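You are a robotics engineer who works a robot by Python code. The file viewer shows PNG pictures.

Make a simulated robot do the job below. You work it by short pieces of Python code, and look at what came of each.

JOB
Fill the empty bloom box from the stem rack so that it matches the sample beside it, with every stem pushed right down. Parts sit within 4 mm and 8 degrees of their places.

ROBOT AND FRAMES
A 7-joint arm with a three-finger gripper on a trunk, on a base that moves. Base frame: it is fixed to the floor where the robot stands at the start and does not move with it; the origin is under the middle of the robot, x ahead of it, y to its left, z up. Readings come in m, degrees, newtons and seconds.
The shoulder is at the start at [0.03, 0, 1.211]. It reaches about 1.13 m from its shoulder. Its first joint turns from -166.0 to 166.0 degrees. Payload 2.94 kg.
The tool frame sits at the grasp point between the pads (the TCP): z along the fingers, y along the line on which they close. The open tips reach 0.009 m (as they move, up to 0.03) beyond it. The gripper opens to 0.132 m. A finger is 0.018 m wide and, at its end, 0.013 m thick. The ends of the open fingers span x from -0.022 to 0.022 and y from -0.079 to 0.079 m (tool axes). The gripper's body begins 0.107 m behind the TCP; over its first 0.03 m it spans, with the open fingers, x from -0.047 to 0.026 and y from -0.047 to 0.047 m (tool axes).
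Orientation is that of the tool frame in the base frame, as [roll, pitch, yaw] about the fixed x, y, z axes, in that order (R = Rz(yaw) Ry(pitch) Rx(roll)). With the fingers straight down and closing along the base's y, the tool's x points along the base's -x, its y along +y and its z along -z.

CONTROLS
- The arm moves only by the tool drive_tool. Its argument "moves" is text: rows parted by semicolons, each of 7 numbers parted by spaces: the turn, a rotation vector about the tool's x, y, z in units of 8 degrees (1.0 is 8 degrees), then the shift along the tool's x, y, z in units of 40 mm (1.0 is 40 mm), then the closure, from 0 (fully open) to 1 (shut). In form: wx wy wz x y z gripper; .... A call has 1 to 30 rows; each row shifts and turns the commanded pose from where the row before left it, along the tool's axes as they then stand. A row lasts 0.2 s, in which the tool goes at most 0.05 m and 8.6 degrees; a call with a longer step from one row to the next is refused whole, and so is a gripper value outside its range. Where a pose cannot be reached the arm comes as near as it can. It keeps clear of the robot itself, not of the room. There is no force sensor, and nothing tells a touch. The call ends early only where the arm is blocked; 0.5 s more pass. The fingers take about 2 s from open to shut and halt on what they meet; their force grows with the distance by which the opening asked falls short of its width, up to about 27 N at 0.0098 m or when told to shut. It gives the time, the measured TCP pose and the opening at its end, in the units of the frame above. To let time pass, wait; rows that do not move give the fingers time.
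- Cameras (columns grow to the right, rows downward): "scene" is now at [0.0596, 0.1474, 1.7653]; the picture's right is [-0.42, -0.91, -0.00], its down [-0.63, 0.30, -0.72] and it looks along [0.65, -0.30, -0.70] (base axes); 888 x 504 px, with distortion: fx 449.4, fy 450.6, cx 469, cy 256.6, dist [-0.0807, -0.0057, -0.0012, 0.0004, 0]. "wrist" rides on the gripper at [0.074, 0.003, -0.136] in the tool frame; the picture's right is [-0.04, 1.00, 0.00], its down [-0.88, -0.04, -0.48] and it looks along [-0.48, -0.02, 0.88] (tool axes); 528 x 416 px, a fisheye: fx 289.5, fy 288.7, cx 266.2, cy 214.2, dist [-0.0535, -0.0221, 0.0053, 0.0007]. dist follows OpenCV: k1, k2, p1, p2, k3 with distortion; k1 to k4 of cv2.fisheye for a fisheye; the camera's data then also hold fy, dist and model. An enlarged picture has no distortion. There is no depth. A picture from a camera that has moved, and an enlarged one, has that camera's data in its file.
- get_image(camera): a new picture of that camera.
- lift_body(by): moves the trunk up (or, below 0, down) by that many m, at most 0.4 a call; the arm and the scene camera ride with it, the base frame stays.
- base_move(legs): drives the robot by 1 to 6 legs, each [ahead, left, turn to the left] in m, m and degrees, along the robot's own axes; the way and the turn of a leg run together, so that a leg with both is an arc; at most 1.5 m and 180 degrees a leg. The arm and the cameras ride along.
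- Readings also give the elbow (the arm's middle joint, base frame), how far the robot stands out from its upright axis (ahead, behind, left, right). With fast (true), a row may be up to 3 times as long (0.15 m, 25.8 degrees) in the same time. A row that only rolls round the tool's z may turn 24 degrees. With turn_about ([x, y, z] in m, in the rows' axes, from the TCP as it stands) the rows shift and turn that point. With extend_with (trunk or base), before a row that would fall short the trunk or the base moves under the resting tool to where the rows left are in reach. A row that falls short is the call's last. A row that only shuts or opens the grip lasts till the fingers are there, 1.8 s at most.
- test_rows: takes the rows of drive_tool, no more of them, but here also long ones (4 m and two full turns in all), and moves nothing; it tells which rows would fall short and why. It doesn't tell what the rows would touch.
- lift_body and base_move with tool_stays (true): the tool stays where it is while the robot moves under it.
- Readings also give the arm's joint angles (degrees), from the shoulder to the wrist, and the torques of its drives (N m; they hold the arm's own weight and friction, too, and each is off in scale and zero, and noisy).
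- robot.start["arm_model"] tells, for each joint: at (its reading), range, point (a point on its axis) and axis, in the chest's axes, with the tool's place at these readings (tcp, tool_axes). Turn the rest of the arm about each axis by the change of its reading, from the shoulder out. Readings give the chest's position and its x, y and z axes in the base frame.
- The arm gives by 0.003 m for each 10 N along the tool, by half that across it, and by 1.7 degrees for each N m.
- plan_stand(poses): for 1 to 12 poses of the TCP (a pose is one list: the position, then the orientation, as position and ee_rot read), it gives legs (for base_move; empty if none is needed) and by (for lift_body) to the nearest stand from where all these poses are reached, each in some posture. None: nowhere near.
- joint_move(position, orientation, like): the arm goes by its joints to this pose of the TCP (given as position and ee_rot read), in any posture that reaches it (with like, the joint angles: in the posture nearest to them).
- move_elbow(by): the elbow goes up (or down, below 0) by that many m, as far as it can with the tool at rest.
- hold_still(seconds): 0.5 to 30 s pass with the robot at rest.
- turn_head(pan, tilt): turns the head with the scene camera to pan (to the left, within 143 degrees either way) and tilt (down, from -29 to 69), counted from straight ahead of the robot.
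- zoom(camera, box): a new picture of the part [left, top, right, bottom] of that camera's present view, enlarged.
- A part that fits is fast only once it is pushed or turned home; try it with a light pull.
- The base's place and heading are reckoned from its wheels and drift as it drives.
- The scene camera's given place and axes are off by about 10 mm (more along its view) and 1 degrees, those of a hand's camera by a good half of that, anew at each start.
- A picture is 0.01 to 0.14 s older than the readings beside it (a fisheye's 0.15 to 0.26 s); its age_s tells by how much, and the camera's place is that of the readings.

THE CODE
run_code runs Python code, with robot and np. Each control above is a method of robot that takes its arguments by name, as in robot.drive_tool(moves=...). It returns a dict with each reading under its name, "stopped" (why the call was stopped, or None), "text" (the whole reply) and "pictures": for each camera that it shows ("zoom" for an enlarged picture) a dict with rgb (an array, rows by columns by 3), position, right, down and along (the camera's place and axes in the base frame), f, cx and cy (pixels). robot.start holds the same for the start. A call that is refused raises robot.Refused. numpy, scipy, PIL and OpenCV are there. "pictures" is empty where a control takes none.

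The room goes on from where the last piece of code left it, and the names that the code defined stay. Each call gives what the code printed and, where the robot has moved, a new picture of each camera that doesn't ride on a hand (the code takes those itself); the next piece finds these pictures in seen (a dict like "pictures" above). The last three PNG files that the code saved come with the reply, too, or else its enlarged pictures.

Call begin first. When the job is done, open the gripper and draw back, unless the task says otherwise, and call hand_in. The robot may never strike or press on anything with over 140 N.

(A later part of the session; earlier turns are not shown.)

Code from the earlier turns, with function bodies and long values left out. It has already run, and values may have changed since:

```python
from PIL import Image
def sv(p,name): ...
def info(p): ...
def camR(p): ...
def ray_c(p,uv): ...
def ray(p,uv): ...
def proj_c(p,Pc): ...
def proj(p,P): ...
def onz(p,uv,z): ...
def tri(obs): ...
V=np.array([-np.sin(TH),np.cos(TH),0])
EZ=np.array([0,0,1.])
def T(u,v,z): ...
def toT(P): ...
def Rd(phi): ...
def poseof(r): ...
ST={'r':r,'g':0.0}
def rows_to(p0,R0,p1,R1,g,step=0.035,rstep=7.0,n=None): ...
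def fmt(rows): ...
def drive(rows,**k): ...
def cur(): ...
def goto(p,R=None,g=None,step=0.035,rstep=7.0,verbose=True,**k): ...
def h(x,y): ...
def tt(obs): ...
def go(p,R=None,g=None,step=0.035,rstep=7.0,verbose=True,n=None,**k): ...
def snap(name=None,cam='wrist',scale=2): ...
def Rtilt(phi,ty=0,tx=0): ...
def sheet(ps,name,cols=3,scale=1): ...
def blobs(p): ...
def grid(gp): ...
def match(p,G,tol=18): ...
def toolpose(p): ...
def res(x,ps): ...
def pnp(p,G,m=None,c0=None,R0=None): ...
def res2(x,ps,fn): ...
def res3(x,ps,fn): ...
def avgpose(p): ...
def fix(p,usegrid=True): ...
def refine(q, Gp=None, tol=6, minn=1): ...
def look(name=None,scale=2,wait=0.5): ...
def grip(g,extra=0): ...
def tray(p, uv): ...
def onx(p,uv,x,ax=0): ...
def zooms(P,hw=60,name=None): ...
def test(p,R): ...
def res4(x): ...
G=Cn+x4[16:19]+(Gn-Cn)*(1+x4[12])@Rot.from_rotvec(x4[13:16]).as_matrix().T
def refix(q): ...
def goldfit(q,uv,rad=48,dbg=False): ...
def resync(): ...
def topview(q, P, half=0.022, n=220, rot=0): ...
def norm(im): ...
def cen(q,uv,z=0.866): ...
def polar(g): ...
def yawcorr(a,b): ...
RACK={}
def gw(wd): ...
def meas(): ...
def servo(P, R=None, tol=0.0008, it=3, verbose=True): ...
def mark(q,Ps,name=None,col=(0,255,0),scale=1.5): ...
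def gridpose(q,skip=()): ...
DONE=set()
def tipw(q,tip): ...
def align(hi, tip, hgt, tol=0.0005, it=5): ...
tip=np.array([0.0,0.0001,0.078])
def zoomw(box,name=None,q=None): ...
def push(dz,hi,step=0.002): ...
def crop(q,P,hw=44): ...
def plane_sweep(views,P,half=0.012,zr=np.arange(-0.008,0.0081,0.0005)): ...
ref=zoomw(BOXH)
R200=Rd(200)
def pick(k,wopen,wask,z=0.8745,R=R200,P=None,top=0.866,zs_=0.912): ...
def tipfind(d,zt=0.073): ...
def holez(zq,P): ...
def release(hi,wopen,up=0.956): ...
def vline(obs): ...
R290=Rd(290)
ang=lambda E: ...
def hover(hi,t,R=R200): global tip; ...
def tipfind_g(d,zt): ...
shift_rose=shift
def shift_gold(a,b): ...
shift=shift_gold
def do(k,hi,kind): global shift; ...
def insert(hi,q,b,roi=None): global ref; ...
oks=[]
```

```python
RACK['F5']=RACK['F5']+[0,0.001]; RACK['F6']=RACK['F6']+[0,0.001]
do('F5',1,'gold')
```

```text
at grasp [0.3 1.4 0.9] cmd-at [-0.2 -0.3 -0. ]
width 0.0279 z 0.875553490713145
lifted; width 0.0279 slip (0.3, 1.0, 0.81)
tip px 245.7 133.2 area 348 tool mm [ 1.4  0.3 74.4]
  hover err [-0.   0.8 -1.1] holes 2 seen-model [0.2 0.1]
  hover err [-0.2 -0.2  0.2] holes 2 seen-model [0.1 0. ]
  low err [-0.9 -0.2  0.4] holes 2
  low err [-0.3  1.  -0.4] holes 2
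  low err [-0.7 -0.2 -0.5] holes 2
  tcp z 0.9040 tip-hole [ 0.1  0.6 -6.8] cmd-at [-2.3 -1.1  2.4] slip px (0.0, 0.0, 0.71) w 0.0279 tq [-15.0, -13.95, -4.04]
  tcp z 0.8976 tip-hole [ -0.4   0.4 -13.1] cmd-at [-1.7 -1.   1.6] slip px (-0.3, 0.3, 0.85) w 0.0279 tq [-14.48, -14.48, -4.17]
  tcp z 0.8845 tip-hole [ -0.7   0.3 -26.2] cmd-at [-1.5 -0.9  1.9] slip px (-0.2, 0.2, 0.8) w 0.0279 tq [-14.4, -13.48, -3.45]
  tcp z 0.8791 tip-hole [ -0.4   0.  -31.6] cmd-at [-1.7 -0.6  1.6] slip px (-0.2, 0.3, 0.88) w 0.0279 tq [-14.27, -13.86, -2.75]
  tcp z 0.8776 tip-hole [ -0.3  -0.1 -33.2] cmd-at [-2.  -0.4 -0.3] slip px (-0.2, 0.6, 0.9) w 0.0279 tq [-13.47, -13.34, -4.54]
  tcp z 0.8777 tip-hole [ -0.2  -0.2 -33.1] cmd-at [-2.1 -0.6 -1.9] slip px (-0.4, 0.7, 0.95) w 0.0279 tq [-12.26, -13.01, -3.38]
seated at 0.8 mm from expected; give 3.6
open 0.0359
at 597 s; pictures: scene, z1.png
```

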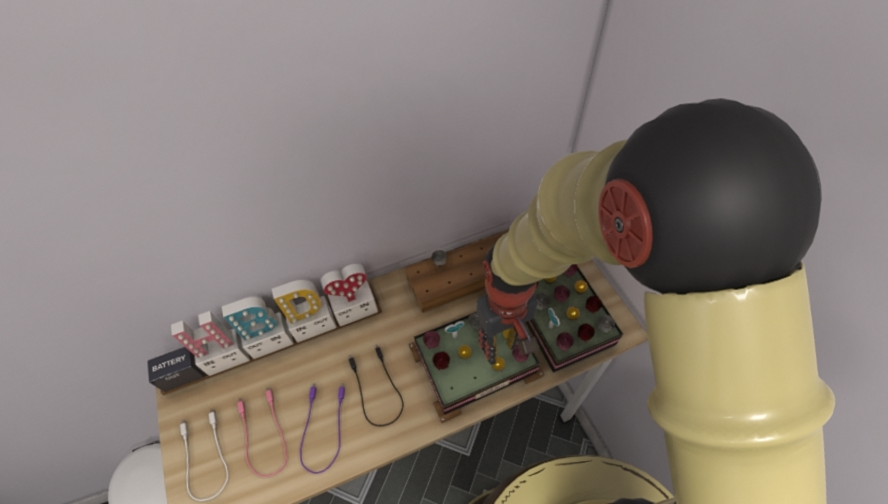

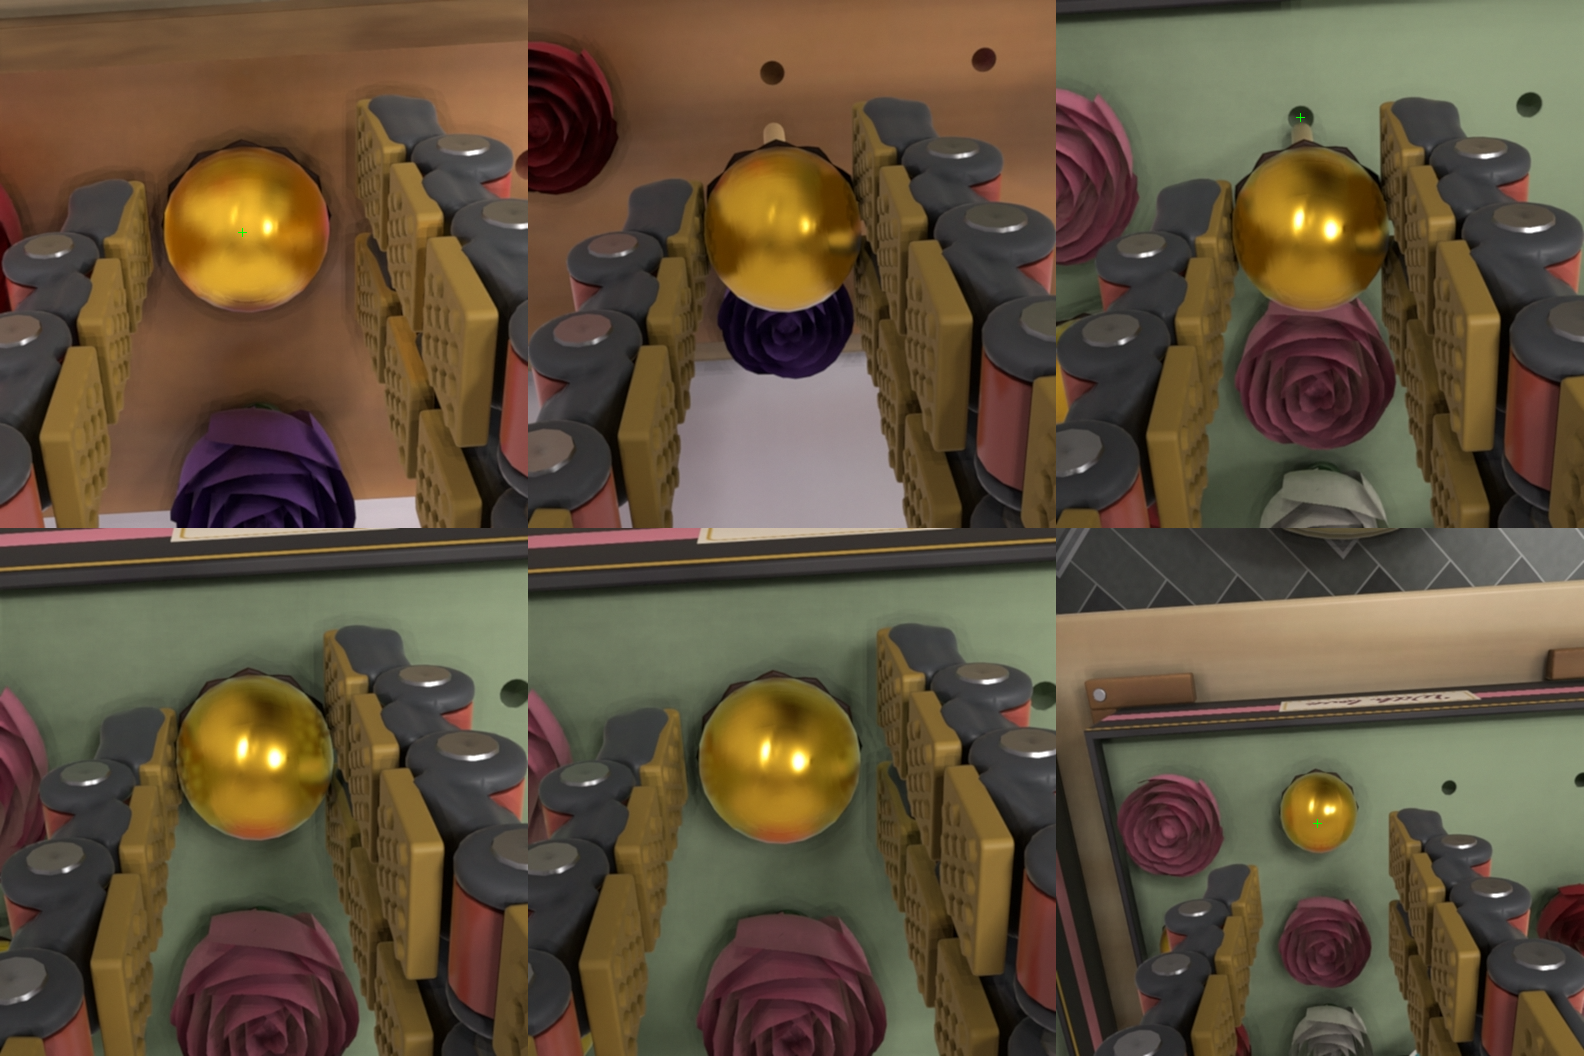

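```python
def gridpose(q,skip=()):
    idx=[i for i in range(12) if i not in skip and i not in DONE]
    if not idx: return q
    return refine(q,G[idx],tol=5,minn=1)
do('F6',2,'rose')
```

```text
at grasp [0.1 0.3 1. ] cmd-at [-0.7  0.4 -0.3]
width 0.0349 z 0.8751635609051891
lifted; width 0.0349 slip (0, 0, 0.94)
tip px 248.9 135.2 area 116 tool mm [ 1.  1. 74.]
  hover err [-0.8  1.2 -0.6] holes 1 seen-model [0.2 0.2]
  hover err [ 0.1  0.7 -0.3] holes 1 seen-model [-0.   0.1]
  hover err [ 0.1  0.7 -0.3] holes 1 seen-model [0.  0.2]
  hover err [-0.  -0.3 -0.4] holes 1 seen-model [0.1 0. ]
  low err [-0.6 -0.5  0.5] holes 1
  tcp z 0.9045 tip-hole [ 0.1  0.4 -5.9] cmd-at [-2.  -1.   1.9] slip px (0, 0, 0.94) w 0.0349 tq [-14.2, -13.43, -4.24]
  tcp z 0.8959 tip-hole [ -0.1   0.5 -14.4] cmd-at [-1.8 -1.2  2.3] slip px (0, 0, 0.87) w 0.0349 tq [-14.65, -12.99, -3.46]
  tcp z 0.8853 tip-hole [ -0.2   0.  -25.1] cmd-at [-1.7 -0.7  1.5] slip px (0, 0, 0.89) w 0.0349 tq [-14.7, -14.0, -2.98]
  tcp z 0.8780 tip-hole [  0.7  -0.2 -32.4] cmd-at [-2.6 -0.4  2. ] slip px (0, 0, 0.9) w 0.0349 tq [-13.79, -14.14, -3.52]
  tcp z 0.8761 tip-hole [  0.5  -0.3 -34.3] cmd-at [-2.4 -0.4  0.4] slip px (0, 0, 0.9) w 0.0349 tq [-14.85, -13.04, -2.81]
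  tcp z 0.8760 tip-hole [  0.5  -0.3 -34.3] cmd-at [-2.5 -0.4 -1.1] slip px (0, 0, 0.9) w 0.0349 tq [-12.01, -12.79, -3.25]
seated at -0.4 mm from expected; give 3.1
open 0.0406
at 640 s; pictures: scene, z1.png
```

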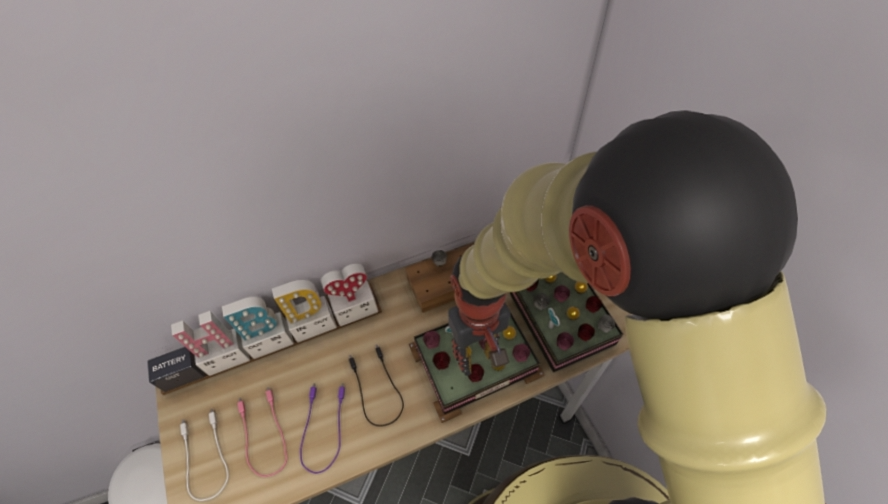

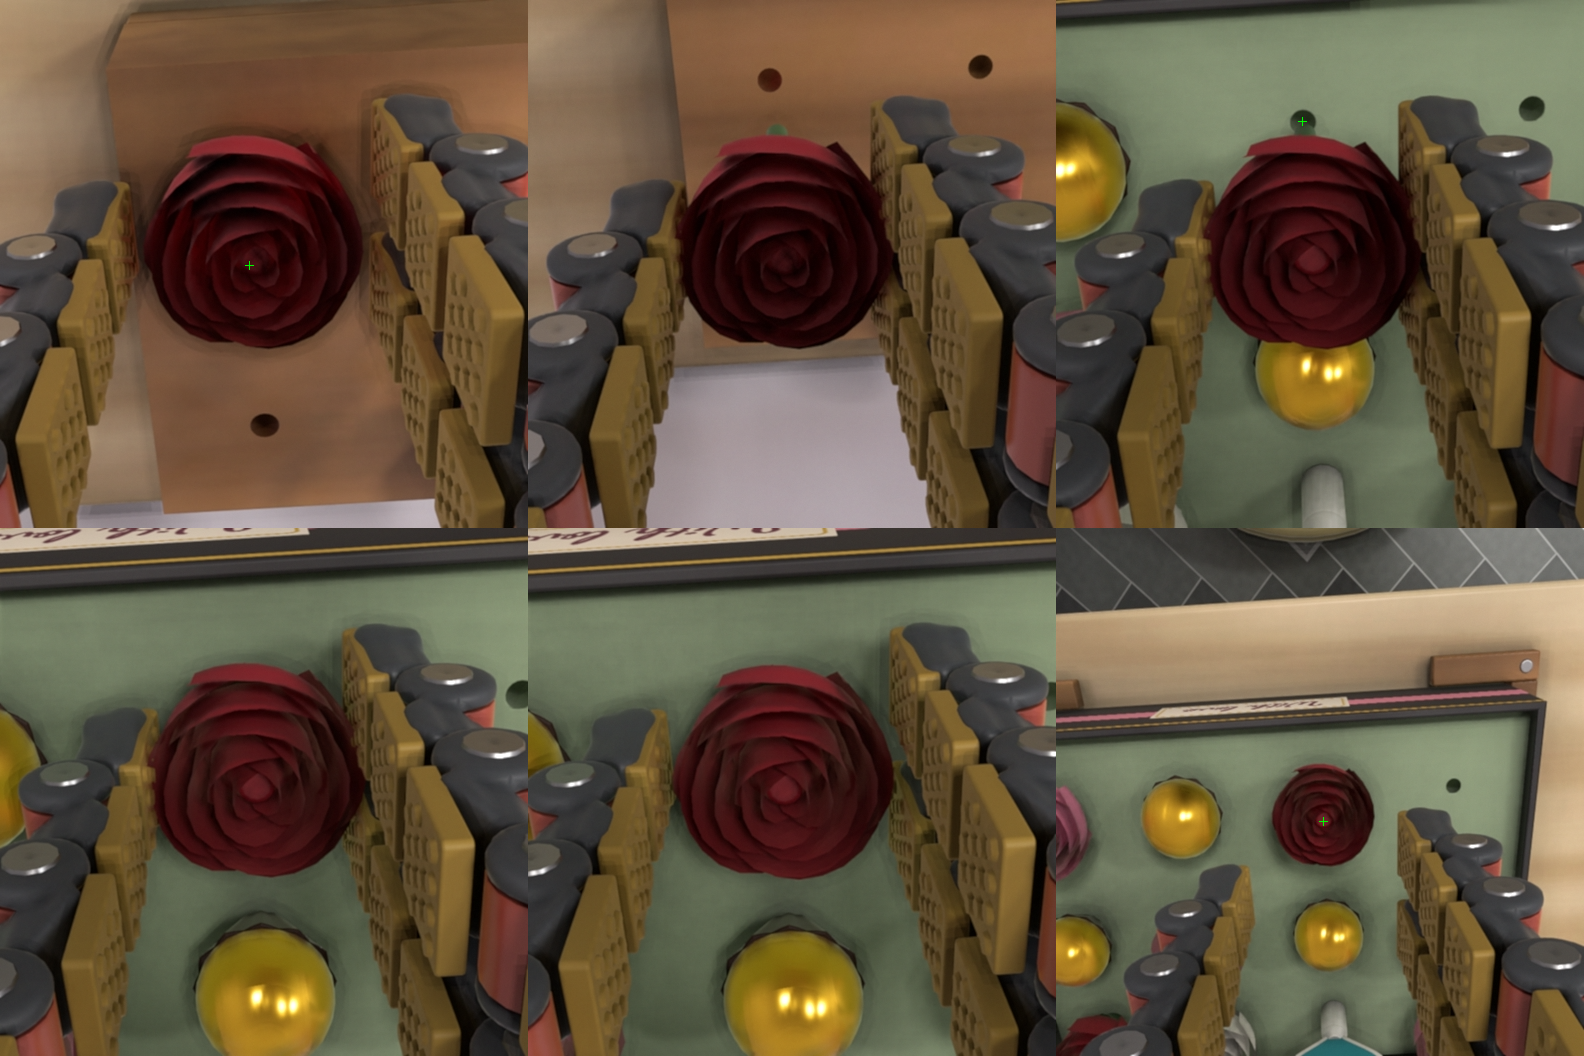

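```python
shift=shift_rose
ims,d=pick('B1',0.044,0.028)
t=tipfind(d,0.073+ST['zg']-0.8742)
assert t is not None and np.linalg.norm(t[:2])<0.003
q,im1,b=hover(3,t)
sheet(im1,'z1.png',2,1.5)
zs=zooms(G[3]+EZ*0.02,45,'z2.png')
```

```text
at grasp [ 1.5  1.  -0.7] cmd-at [-3.1  0.8  1.4]
width 0.0348 z 0.8739415378130679
lifted; width 0.0348 slip (0, 0, 0.95)
tip px 244.0 138.2 area 127 tool mm [ 0.8 -0.2 72.7]
  hover err [ 0.8  0.2 -1.2] holes None seen-model [0.1 0.6]
  hover err [-0.   0.6 -0.4] holes None seen-model [ 0.3 -0.2]
  low err [-0.7  0.5  0. ] holes None
at 663 s; pictures: scene, z1.png, z2.png
```

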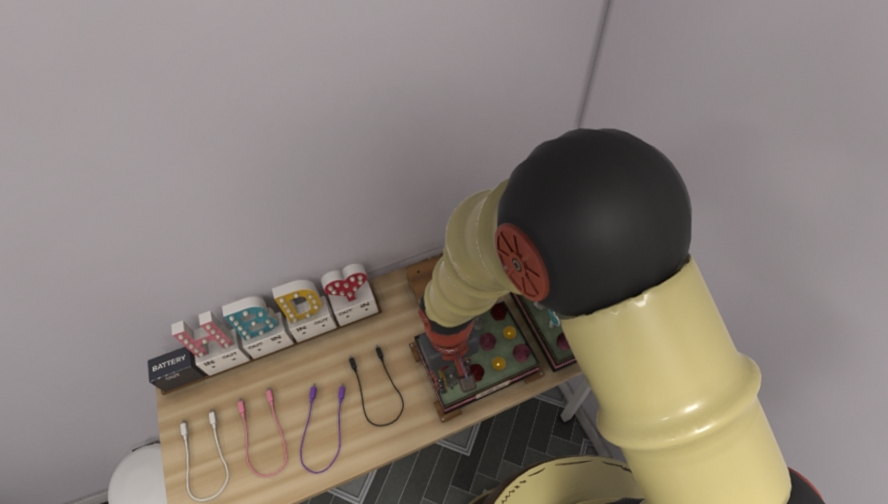

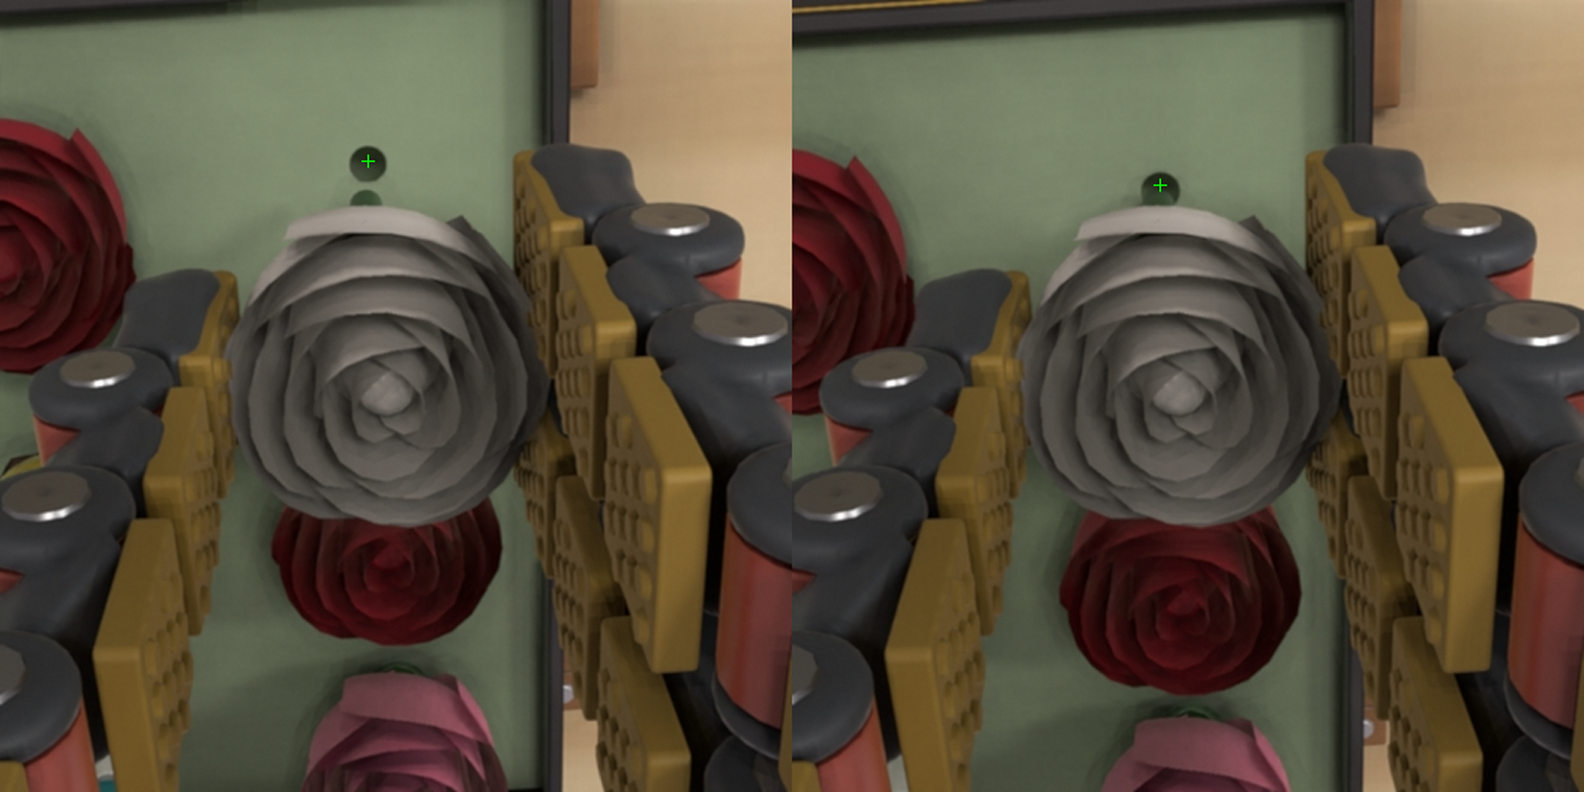

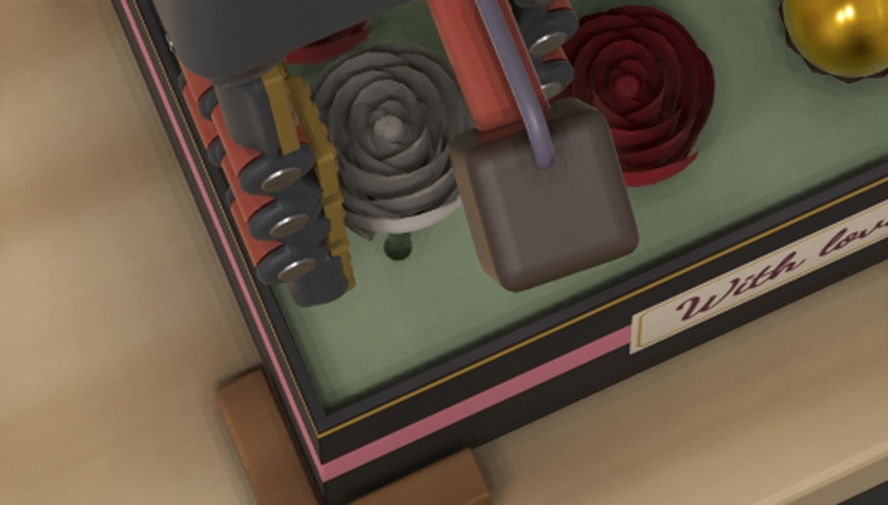

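```python
ok,im2=insert(3,q,b)
im3=release(3,0.041) if ok else []
sheet(im2+im3,'z1.png',2)
if ok:
    go(np.r_[ST['cp'][:2],1.0],verbose=False); grip(0.0,1)
    go(T(0.50,-0.277,1.0),R200); qf=look('w1.png')
```

```text
tcp z 0.9030 tip-hole [ 0.6 -0.3 -6.1] cmd-at [-2.5 -0.7  1.8] slip px (0, 0, 0.98) w 0.0348 tq [-14.4, -13.45, -4.1]
  tcp z 0.8958 tip-hole [  0.4   0.4 -13.3] cmd-at [-2.3 -1.4  1.1] slip px (0, 0, 0.97) w 0.0348 tq [-13.9, -14.0, -3.49]
  tcp z 0.8825 tip-hole [ -0.4   0.1 -26.6] cmd-at [-1.5 -1.2  1.9] slip px (0, 0, 0.98) w 0.0348 tq [-14.56, -14.51, -3.75]
  tcp z 0.8770 tip-hole [  0.4  -0.8 -32. ] cmd-at [-2.2 -0.2  2.1] slip px (0, 0, 0.98) w 0.0348 tq [-15.14, -14.53, -3.6]
  tcp z 0.8759 tip-hole [  0.1  -0.3 -33.1] cmd-at [-2.  -0.7 -0.3] slip px (0, 0, 0.98) w 0.0348 tq [-12.65, -13.2, -4.51]
  tcp z 0.8758 tip-hole [ -0.3   0.2 -33.3] cmd-at [-1.5 -1.3 -1.7] slip px (0, 0, 0.98) w 0.0348 tq [-11.82, -11.26, -3.52]
seated at 0.5 mm from expected; give 3.6
open 0.0404
at [ 0.4998 -0.2765  0.9977] err mm [-0.2  0.5 -2.3] rot [-0.  -0.2 -0.3] w 0.1314 j [-16.4, 3.6, 37.1, 103.3, 0.1, 35.6, -3.1] ch [0.0851, -0.2221, 1.2119]
at 682 s; pictures: scene, z1.png, w1.png
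```

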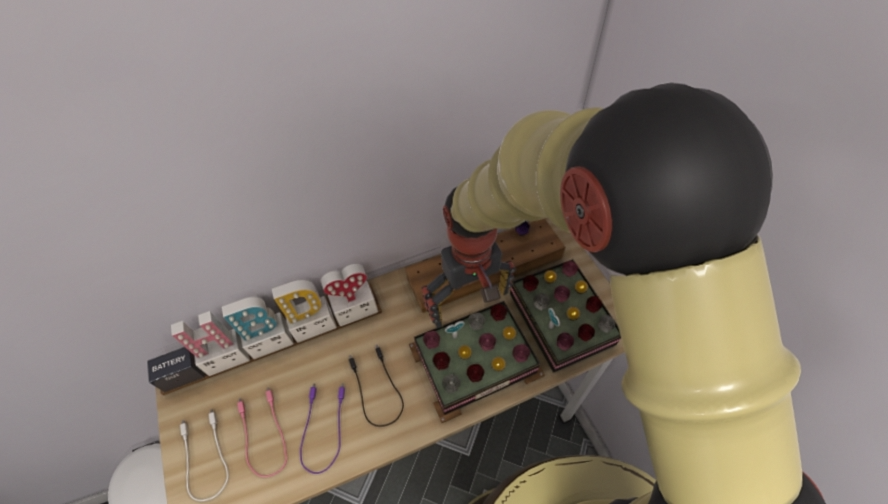

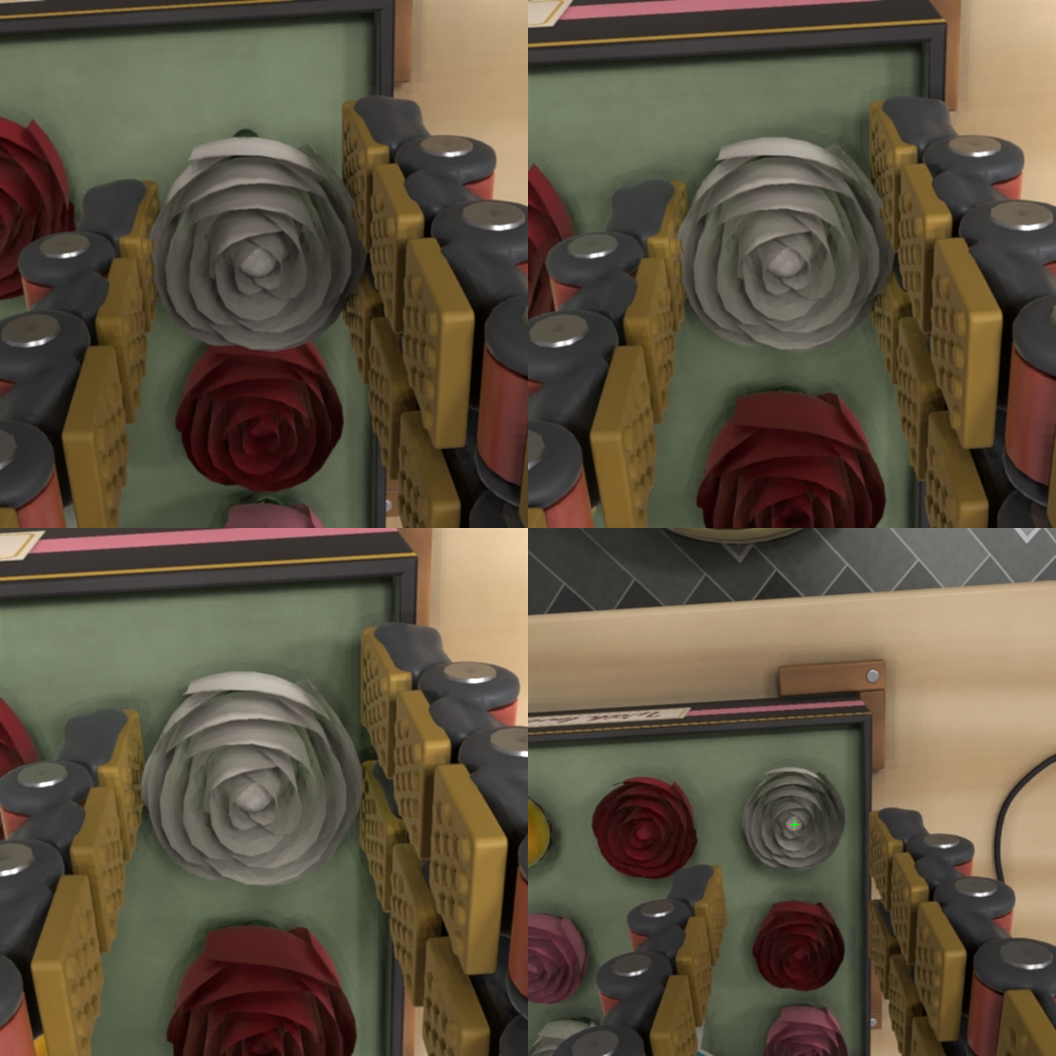

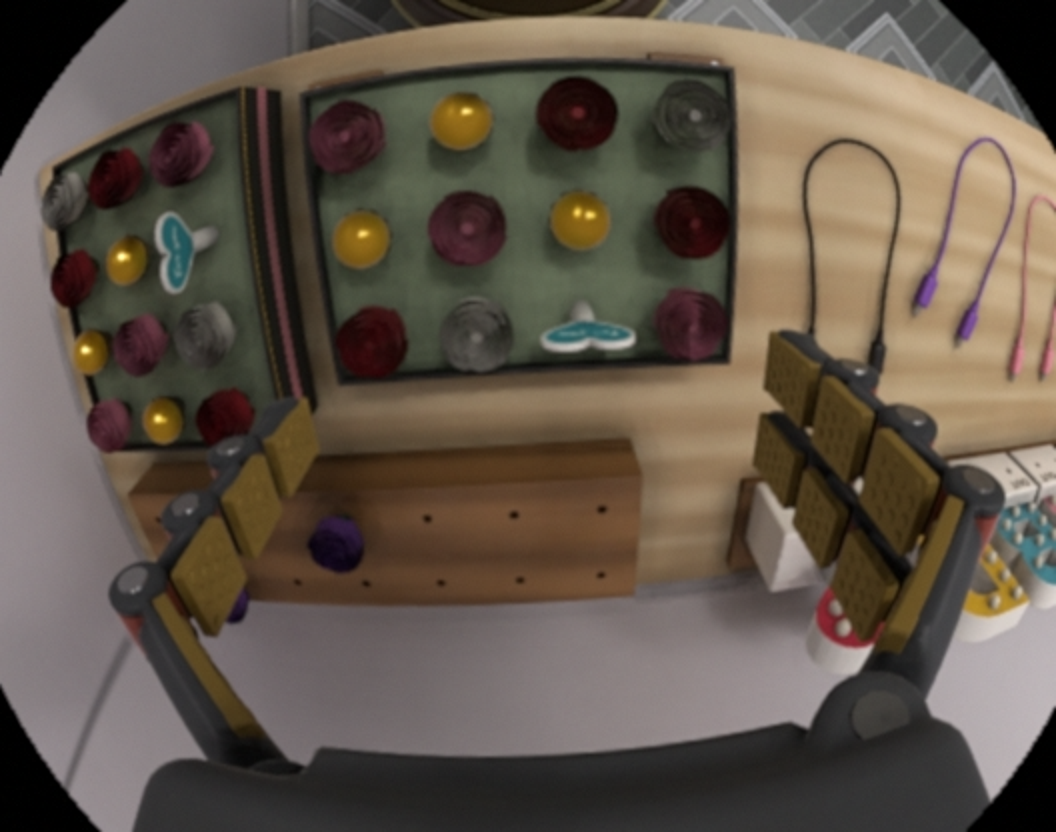

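```python
zt_=zoomw([136,20,386,210]); 
top=mark(zt_,[G[i]+EZ*(0.022 if i in (1,4,6) else 0.037) for i in range(12)],scale=1.5)
go(T(0.521,-0.2495,0.97),R290); q=look(); zh=zoomw([196,80,346,230])
g_=zh['rgb'].astype(float).min(2)
ys=[];xs=[]
c=proj(zh,[G[10]+EZ*0.043+V*s_ for s_ in (-0.02,0.02)]); print(c)
for y in list(range(int(c[0,1]),int(c[0,1])+12))+list(range(int(c[1,1])-25,int(c[1,1]))):
    x0=int(np.interp(y,c[:,1],c[:,0])); row=g_[y,x0-25:x0+26]; m=row>(row.max()+np.median(row))/2
    ys.append(y); xs.append(x0-25+np.nonzero(m)[0].mean())
E=toT(onz(zh,np.c_[xs,ys],0.876)); pf=np.polyfit(E[:,1],E[:,0],1); print('heart yaw',np.degrees(np.arctan(pf[0])),'u',E[:,0].mean())
Image.fromarray(np.hstack([top,mark(zh,[G[10]+EZ*0.046],scale=1.5)])).save('z1.png')
go(T(0.48,-0.17,0.99),Rd(200),verbose=False); go(T(0.47,-0.17,0.97),Rd(110),verbose=False)
Rs=Rtilt(110,-24); tx=test(T(0.44,-0.15,0.925),Rs); print(tx)
if 'every row' in tx:
    go(T(0.44,-0.15,0.925),Rs,step=0.015); q=look()
    c=proj(q,[G.mean(0)+EZ*0.015])[0]
    zz=zoomw([int(c[0]-110),int(c[1]-110),int(c[0]+110),int(c[1]+110)]); mark(zz,G,'z2.png',scale=2)
```

```text
at [ 0.5228 -0.248   0.9688] err mm [ 1.8  1.5 -1.2] rot [-0.3 -0.3 -0.2] w 0.1314 j [-19.8, 8.2, 38.0, 99.8, -0.4, 33.4, -89.4] ch [0.0853, -0.2215, 1.2114]
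[[248.4628 222.4539]
 [256.9551 370.362 ]]
heart yaw -0.1106728031963226 u 0.5201804066623875
every row is in reach
at [ 0.4418 -0.1514  0.9244] err mm [ 1.8 -1.4 -0.6] rot [-0.1  -0.36 -0.34] w 0.1314 j [-46.5, 9.5, 45.6, 99.7, -33.7, 41.4, 145.9] ch [0.085, -0.2213, 1.2122]
at 693 s; pictures: scene, z1.png, z2.png
```

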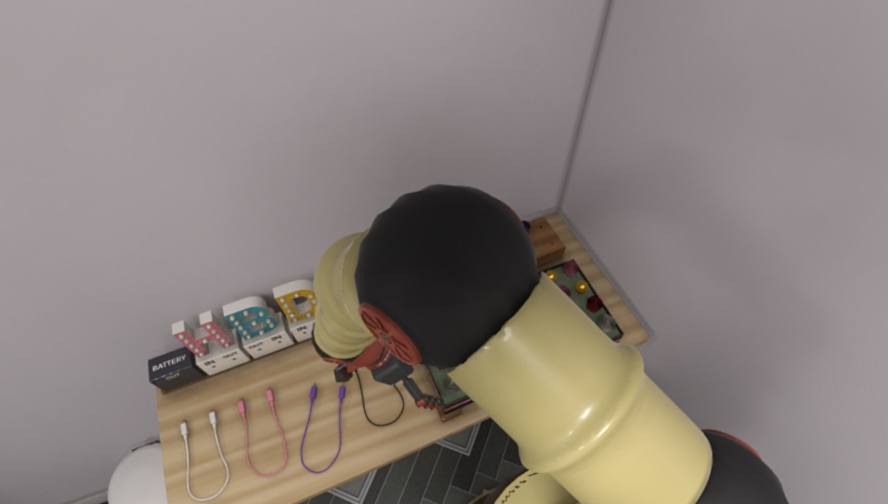

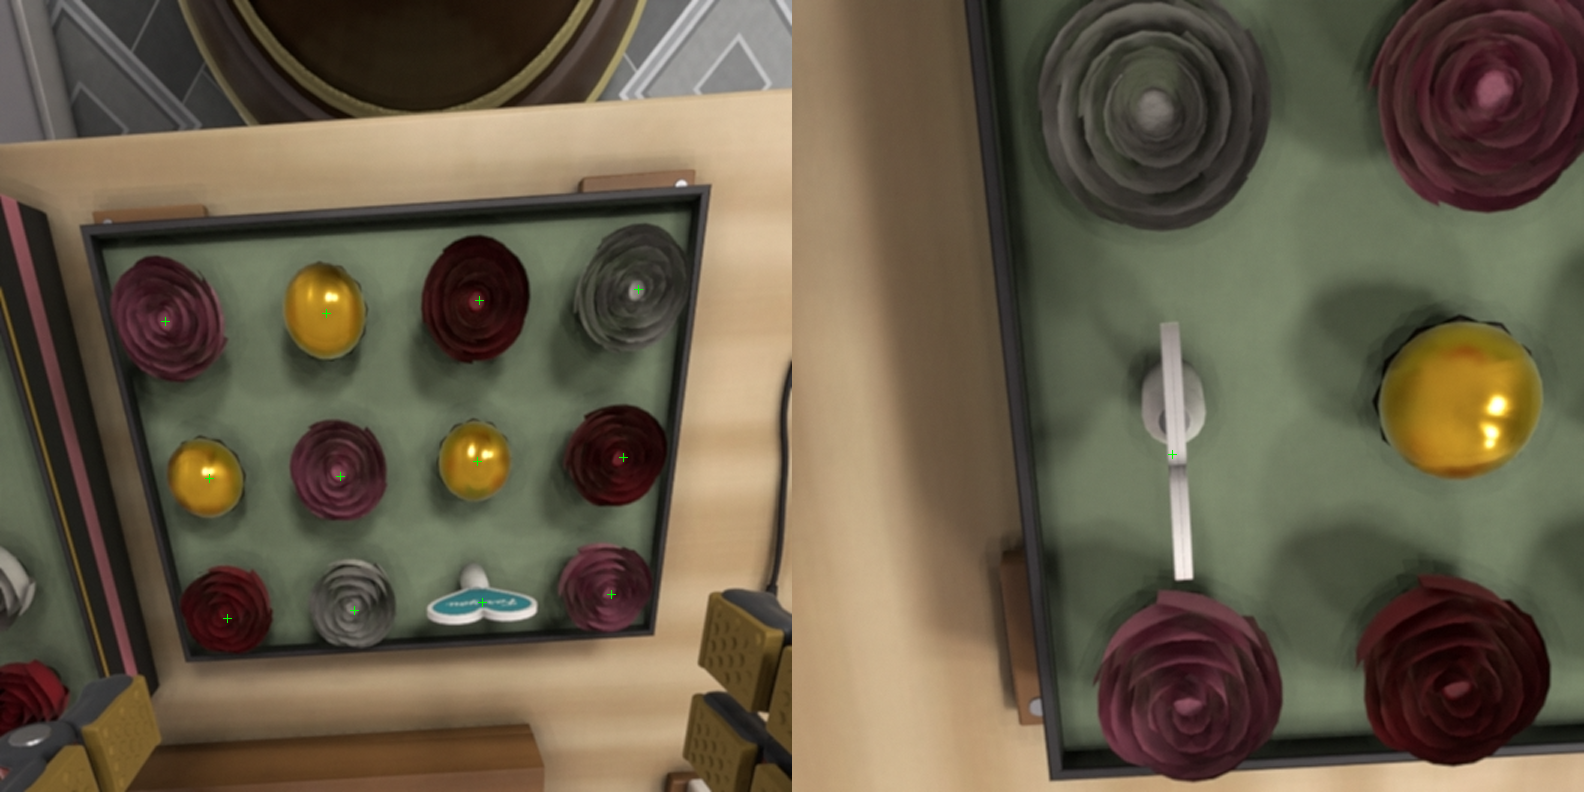

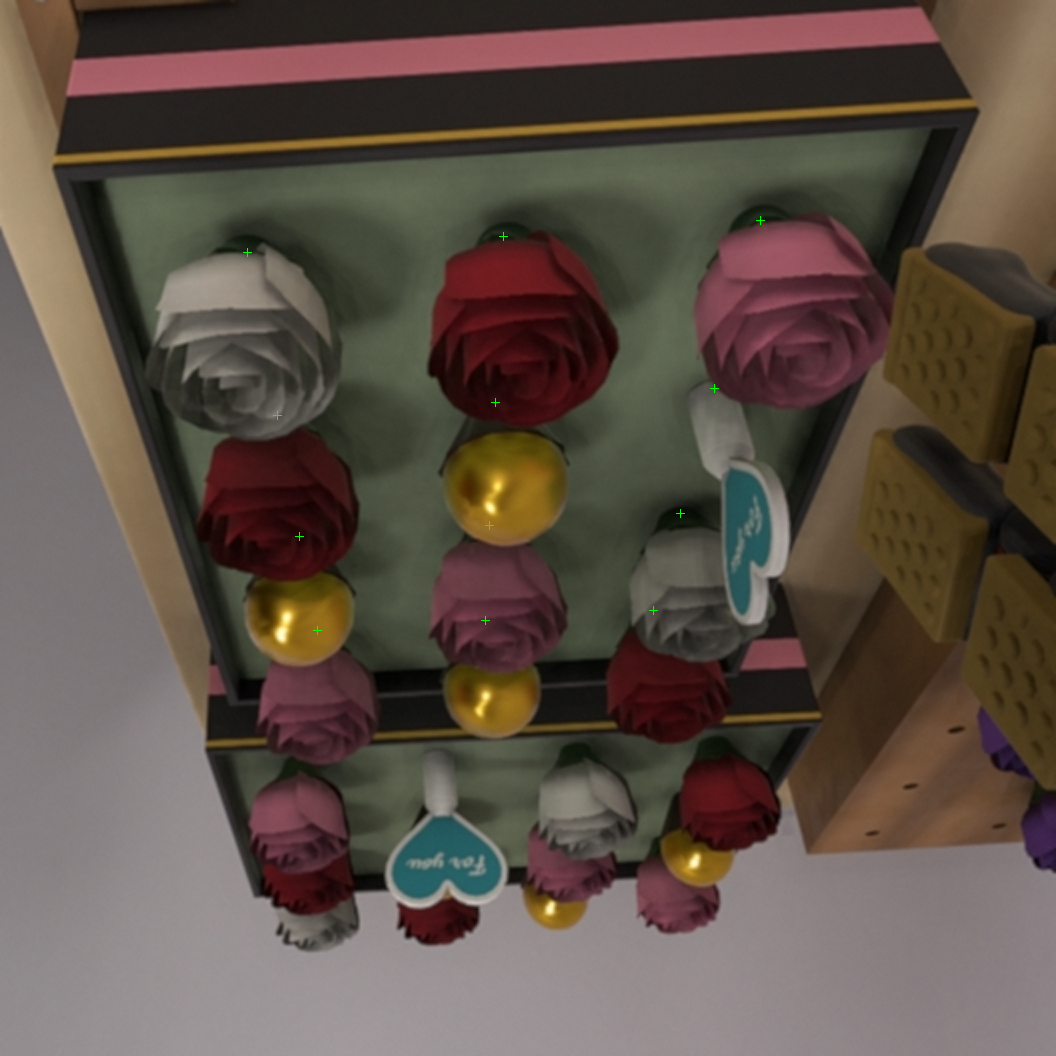

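```python
go(T(0.44,-0.15,1.0),Rd(110),step=0.02,verbose=False)
go(T(0.42,-0.30,1.10),R200,verbose=False)
go(T(0.30,-0.50,1.12),R200)
ST['r']=robot.hold_still(seconds=2.0); print(ST['r']['width'])
z=robot.zoom(camera='scene',box=[390,205,660,430]); sv(z['pictures']['zoom'],'z1.png')
```

```text
at [ 0.2994 -0.4994  1.1157] err mm [-0.6  0.6 -4.3] rot [-0.  -0.1 -0.1] w 0.1314 j [23.0, -16.0, 30.3, 118.0, 0.1, 47.5, -42.7] ch [0.0825, -0.2242, 1.2121]
0.1314
at 702 s; pictures: scene, z1.png
```

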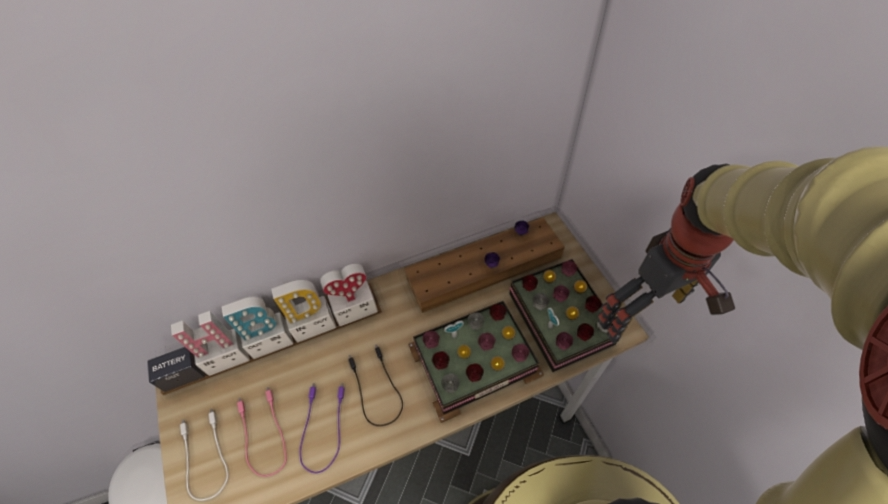

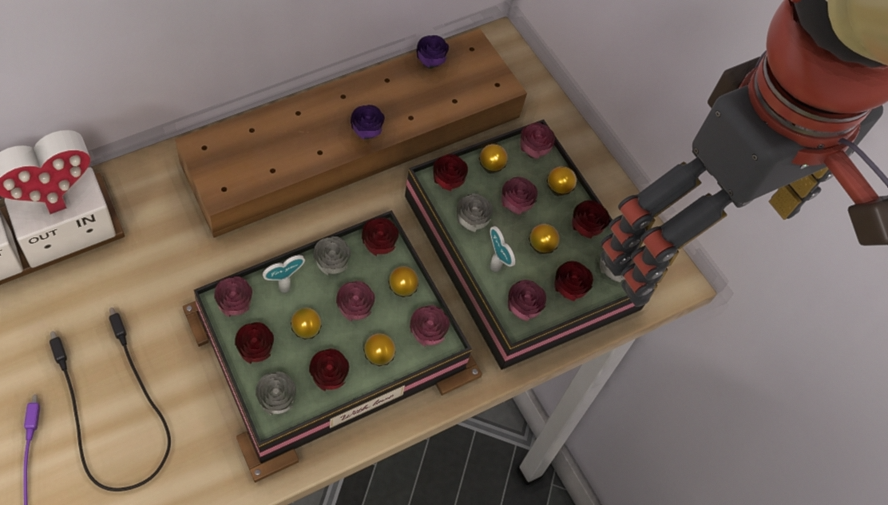

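Request:
hand_in()

```text
Handed in.
```

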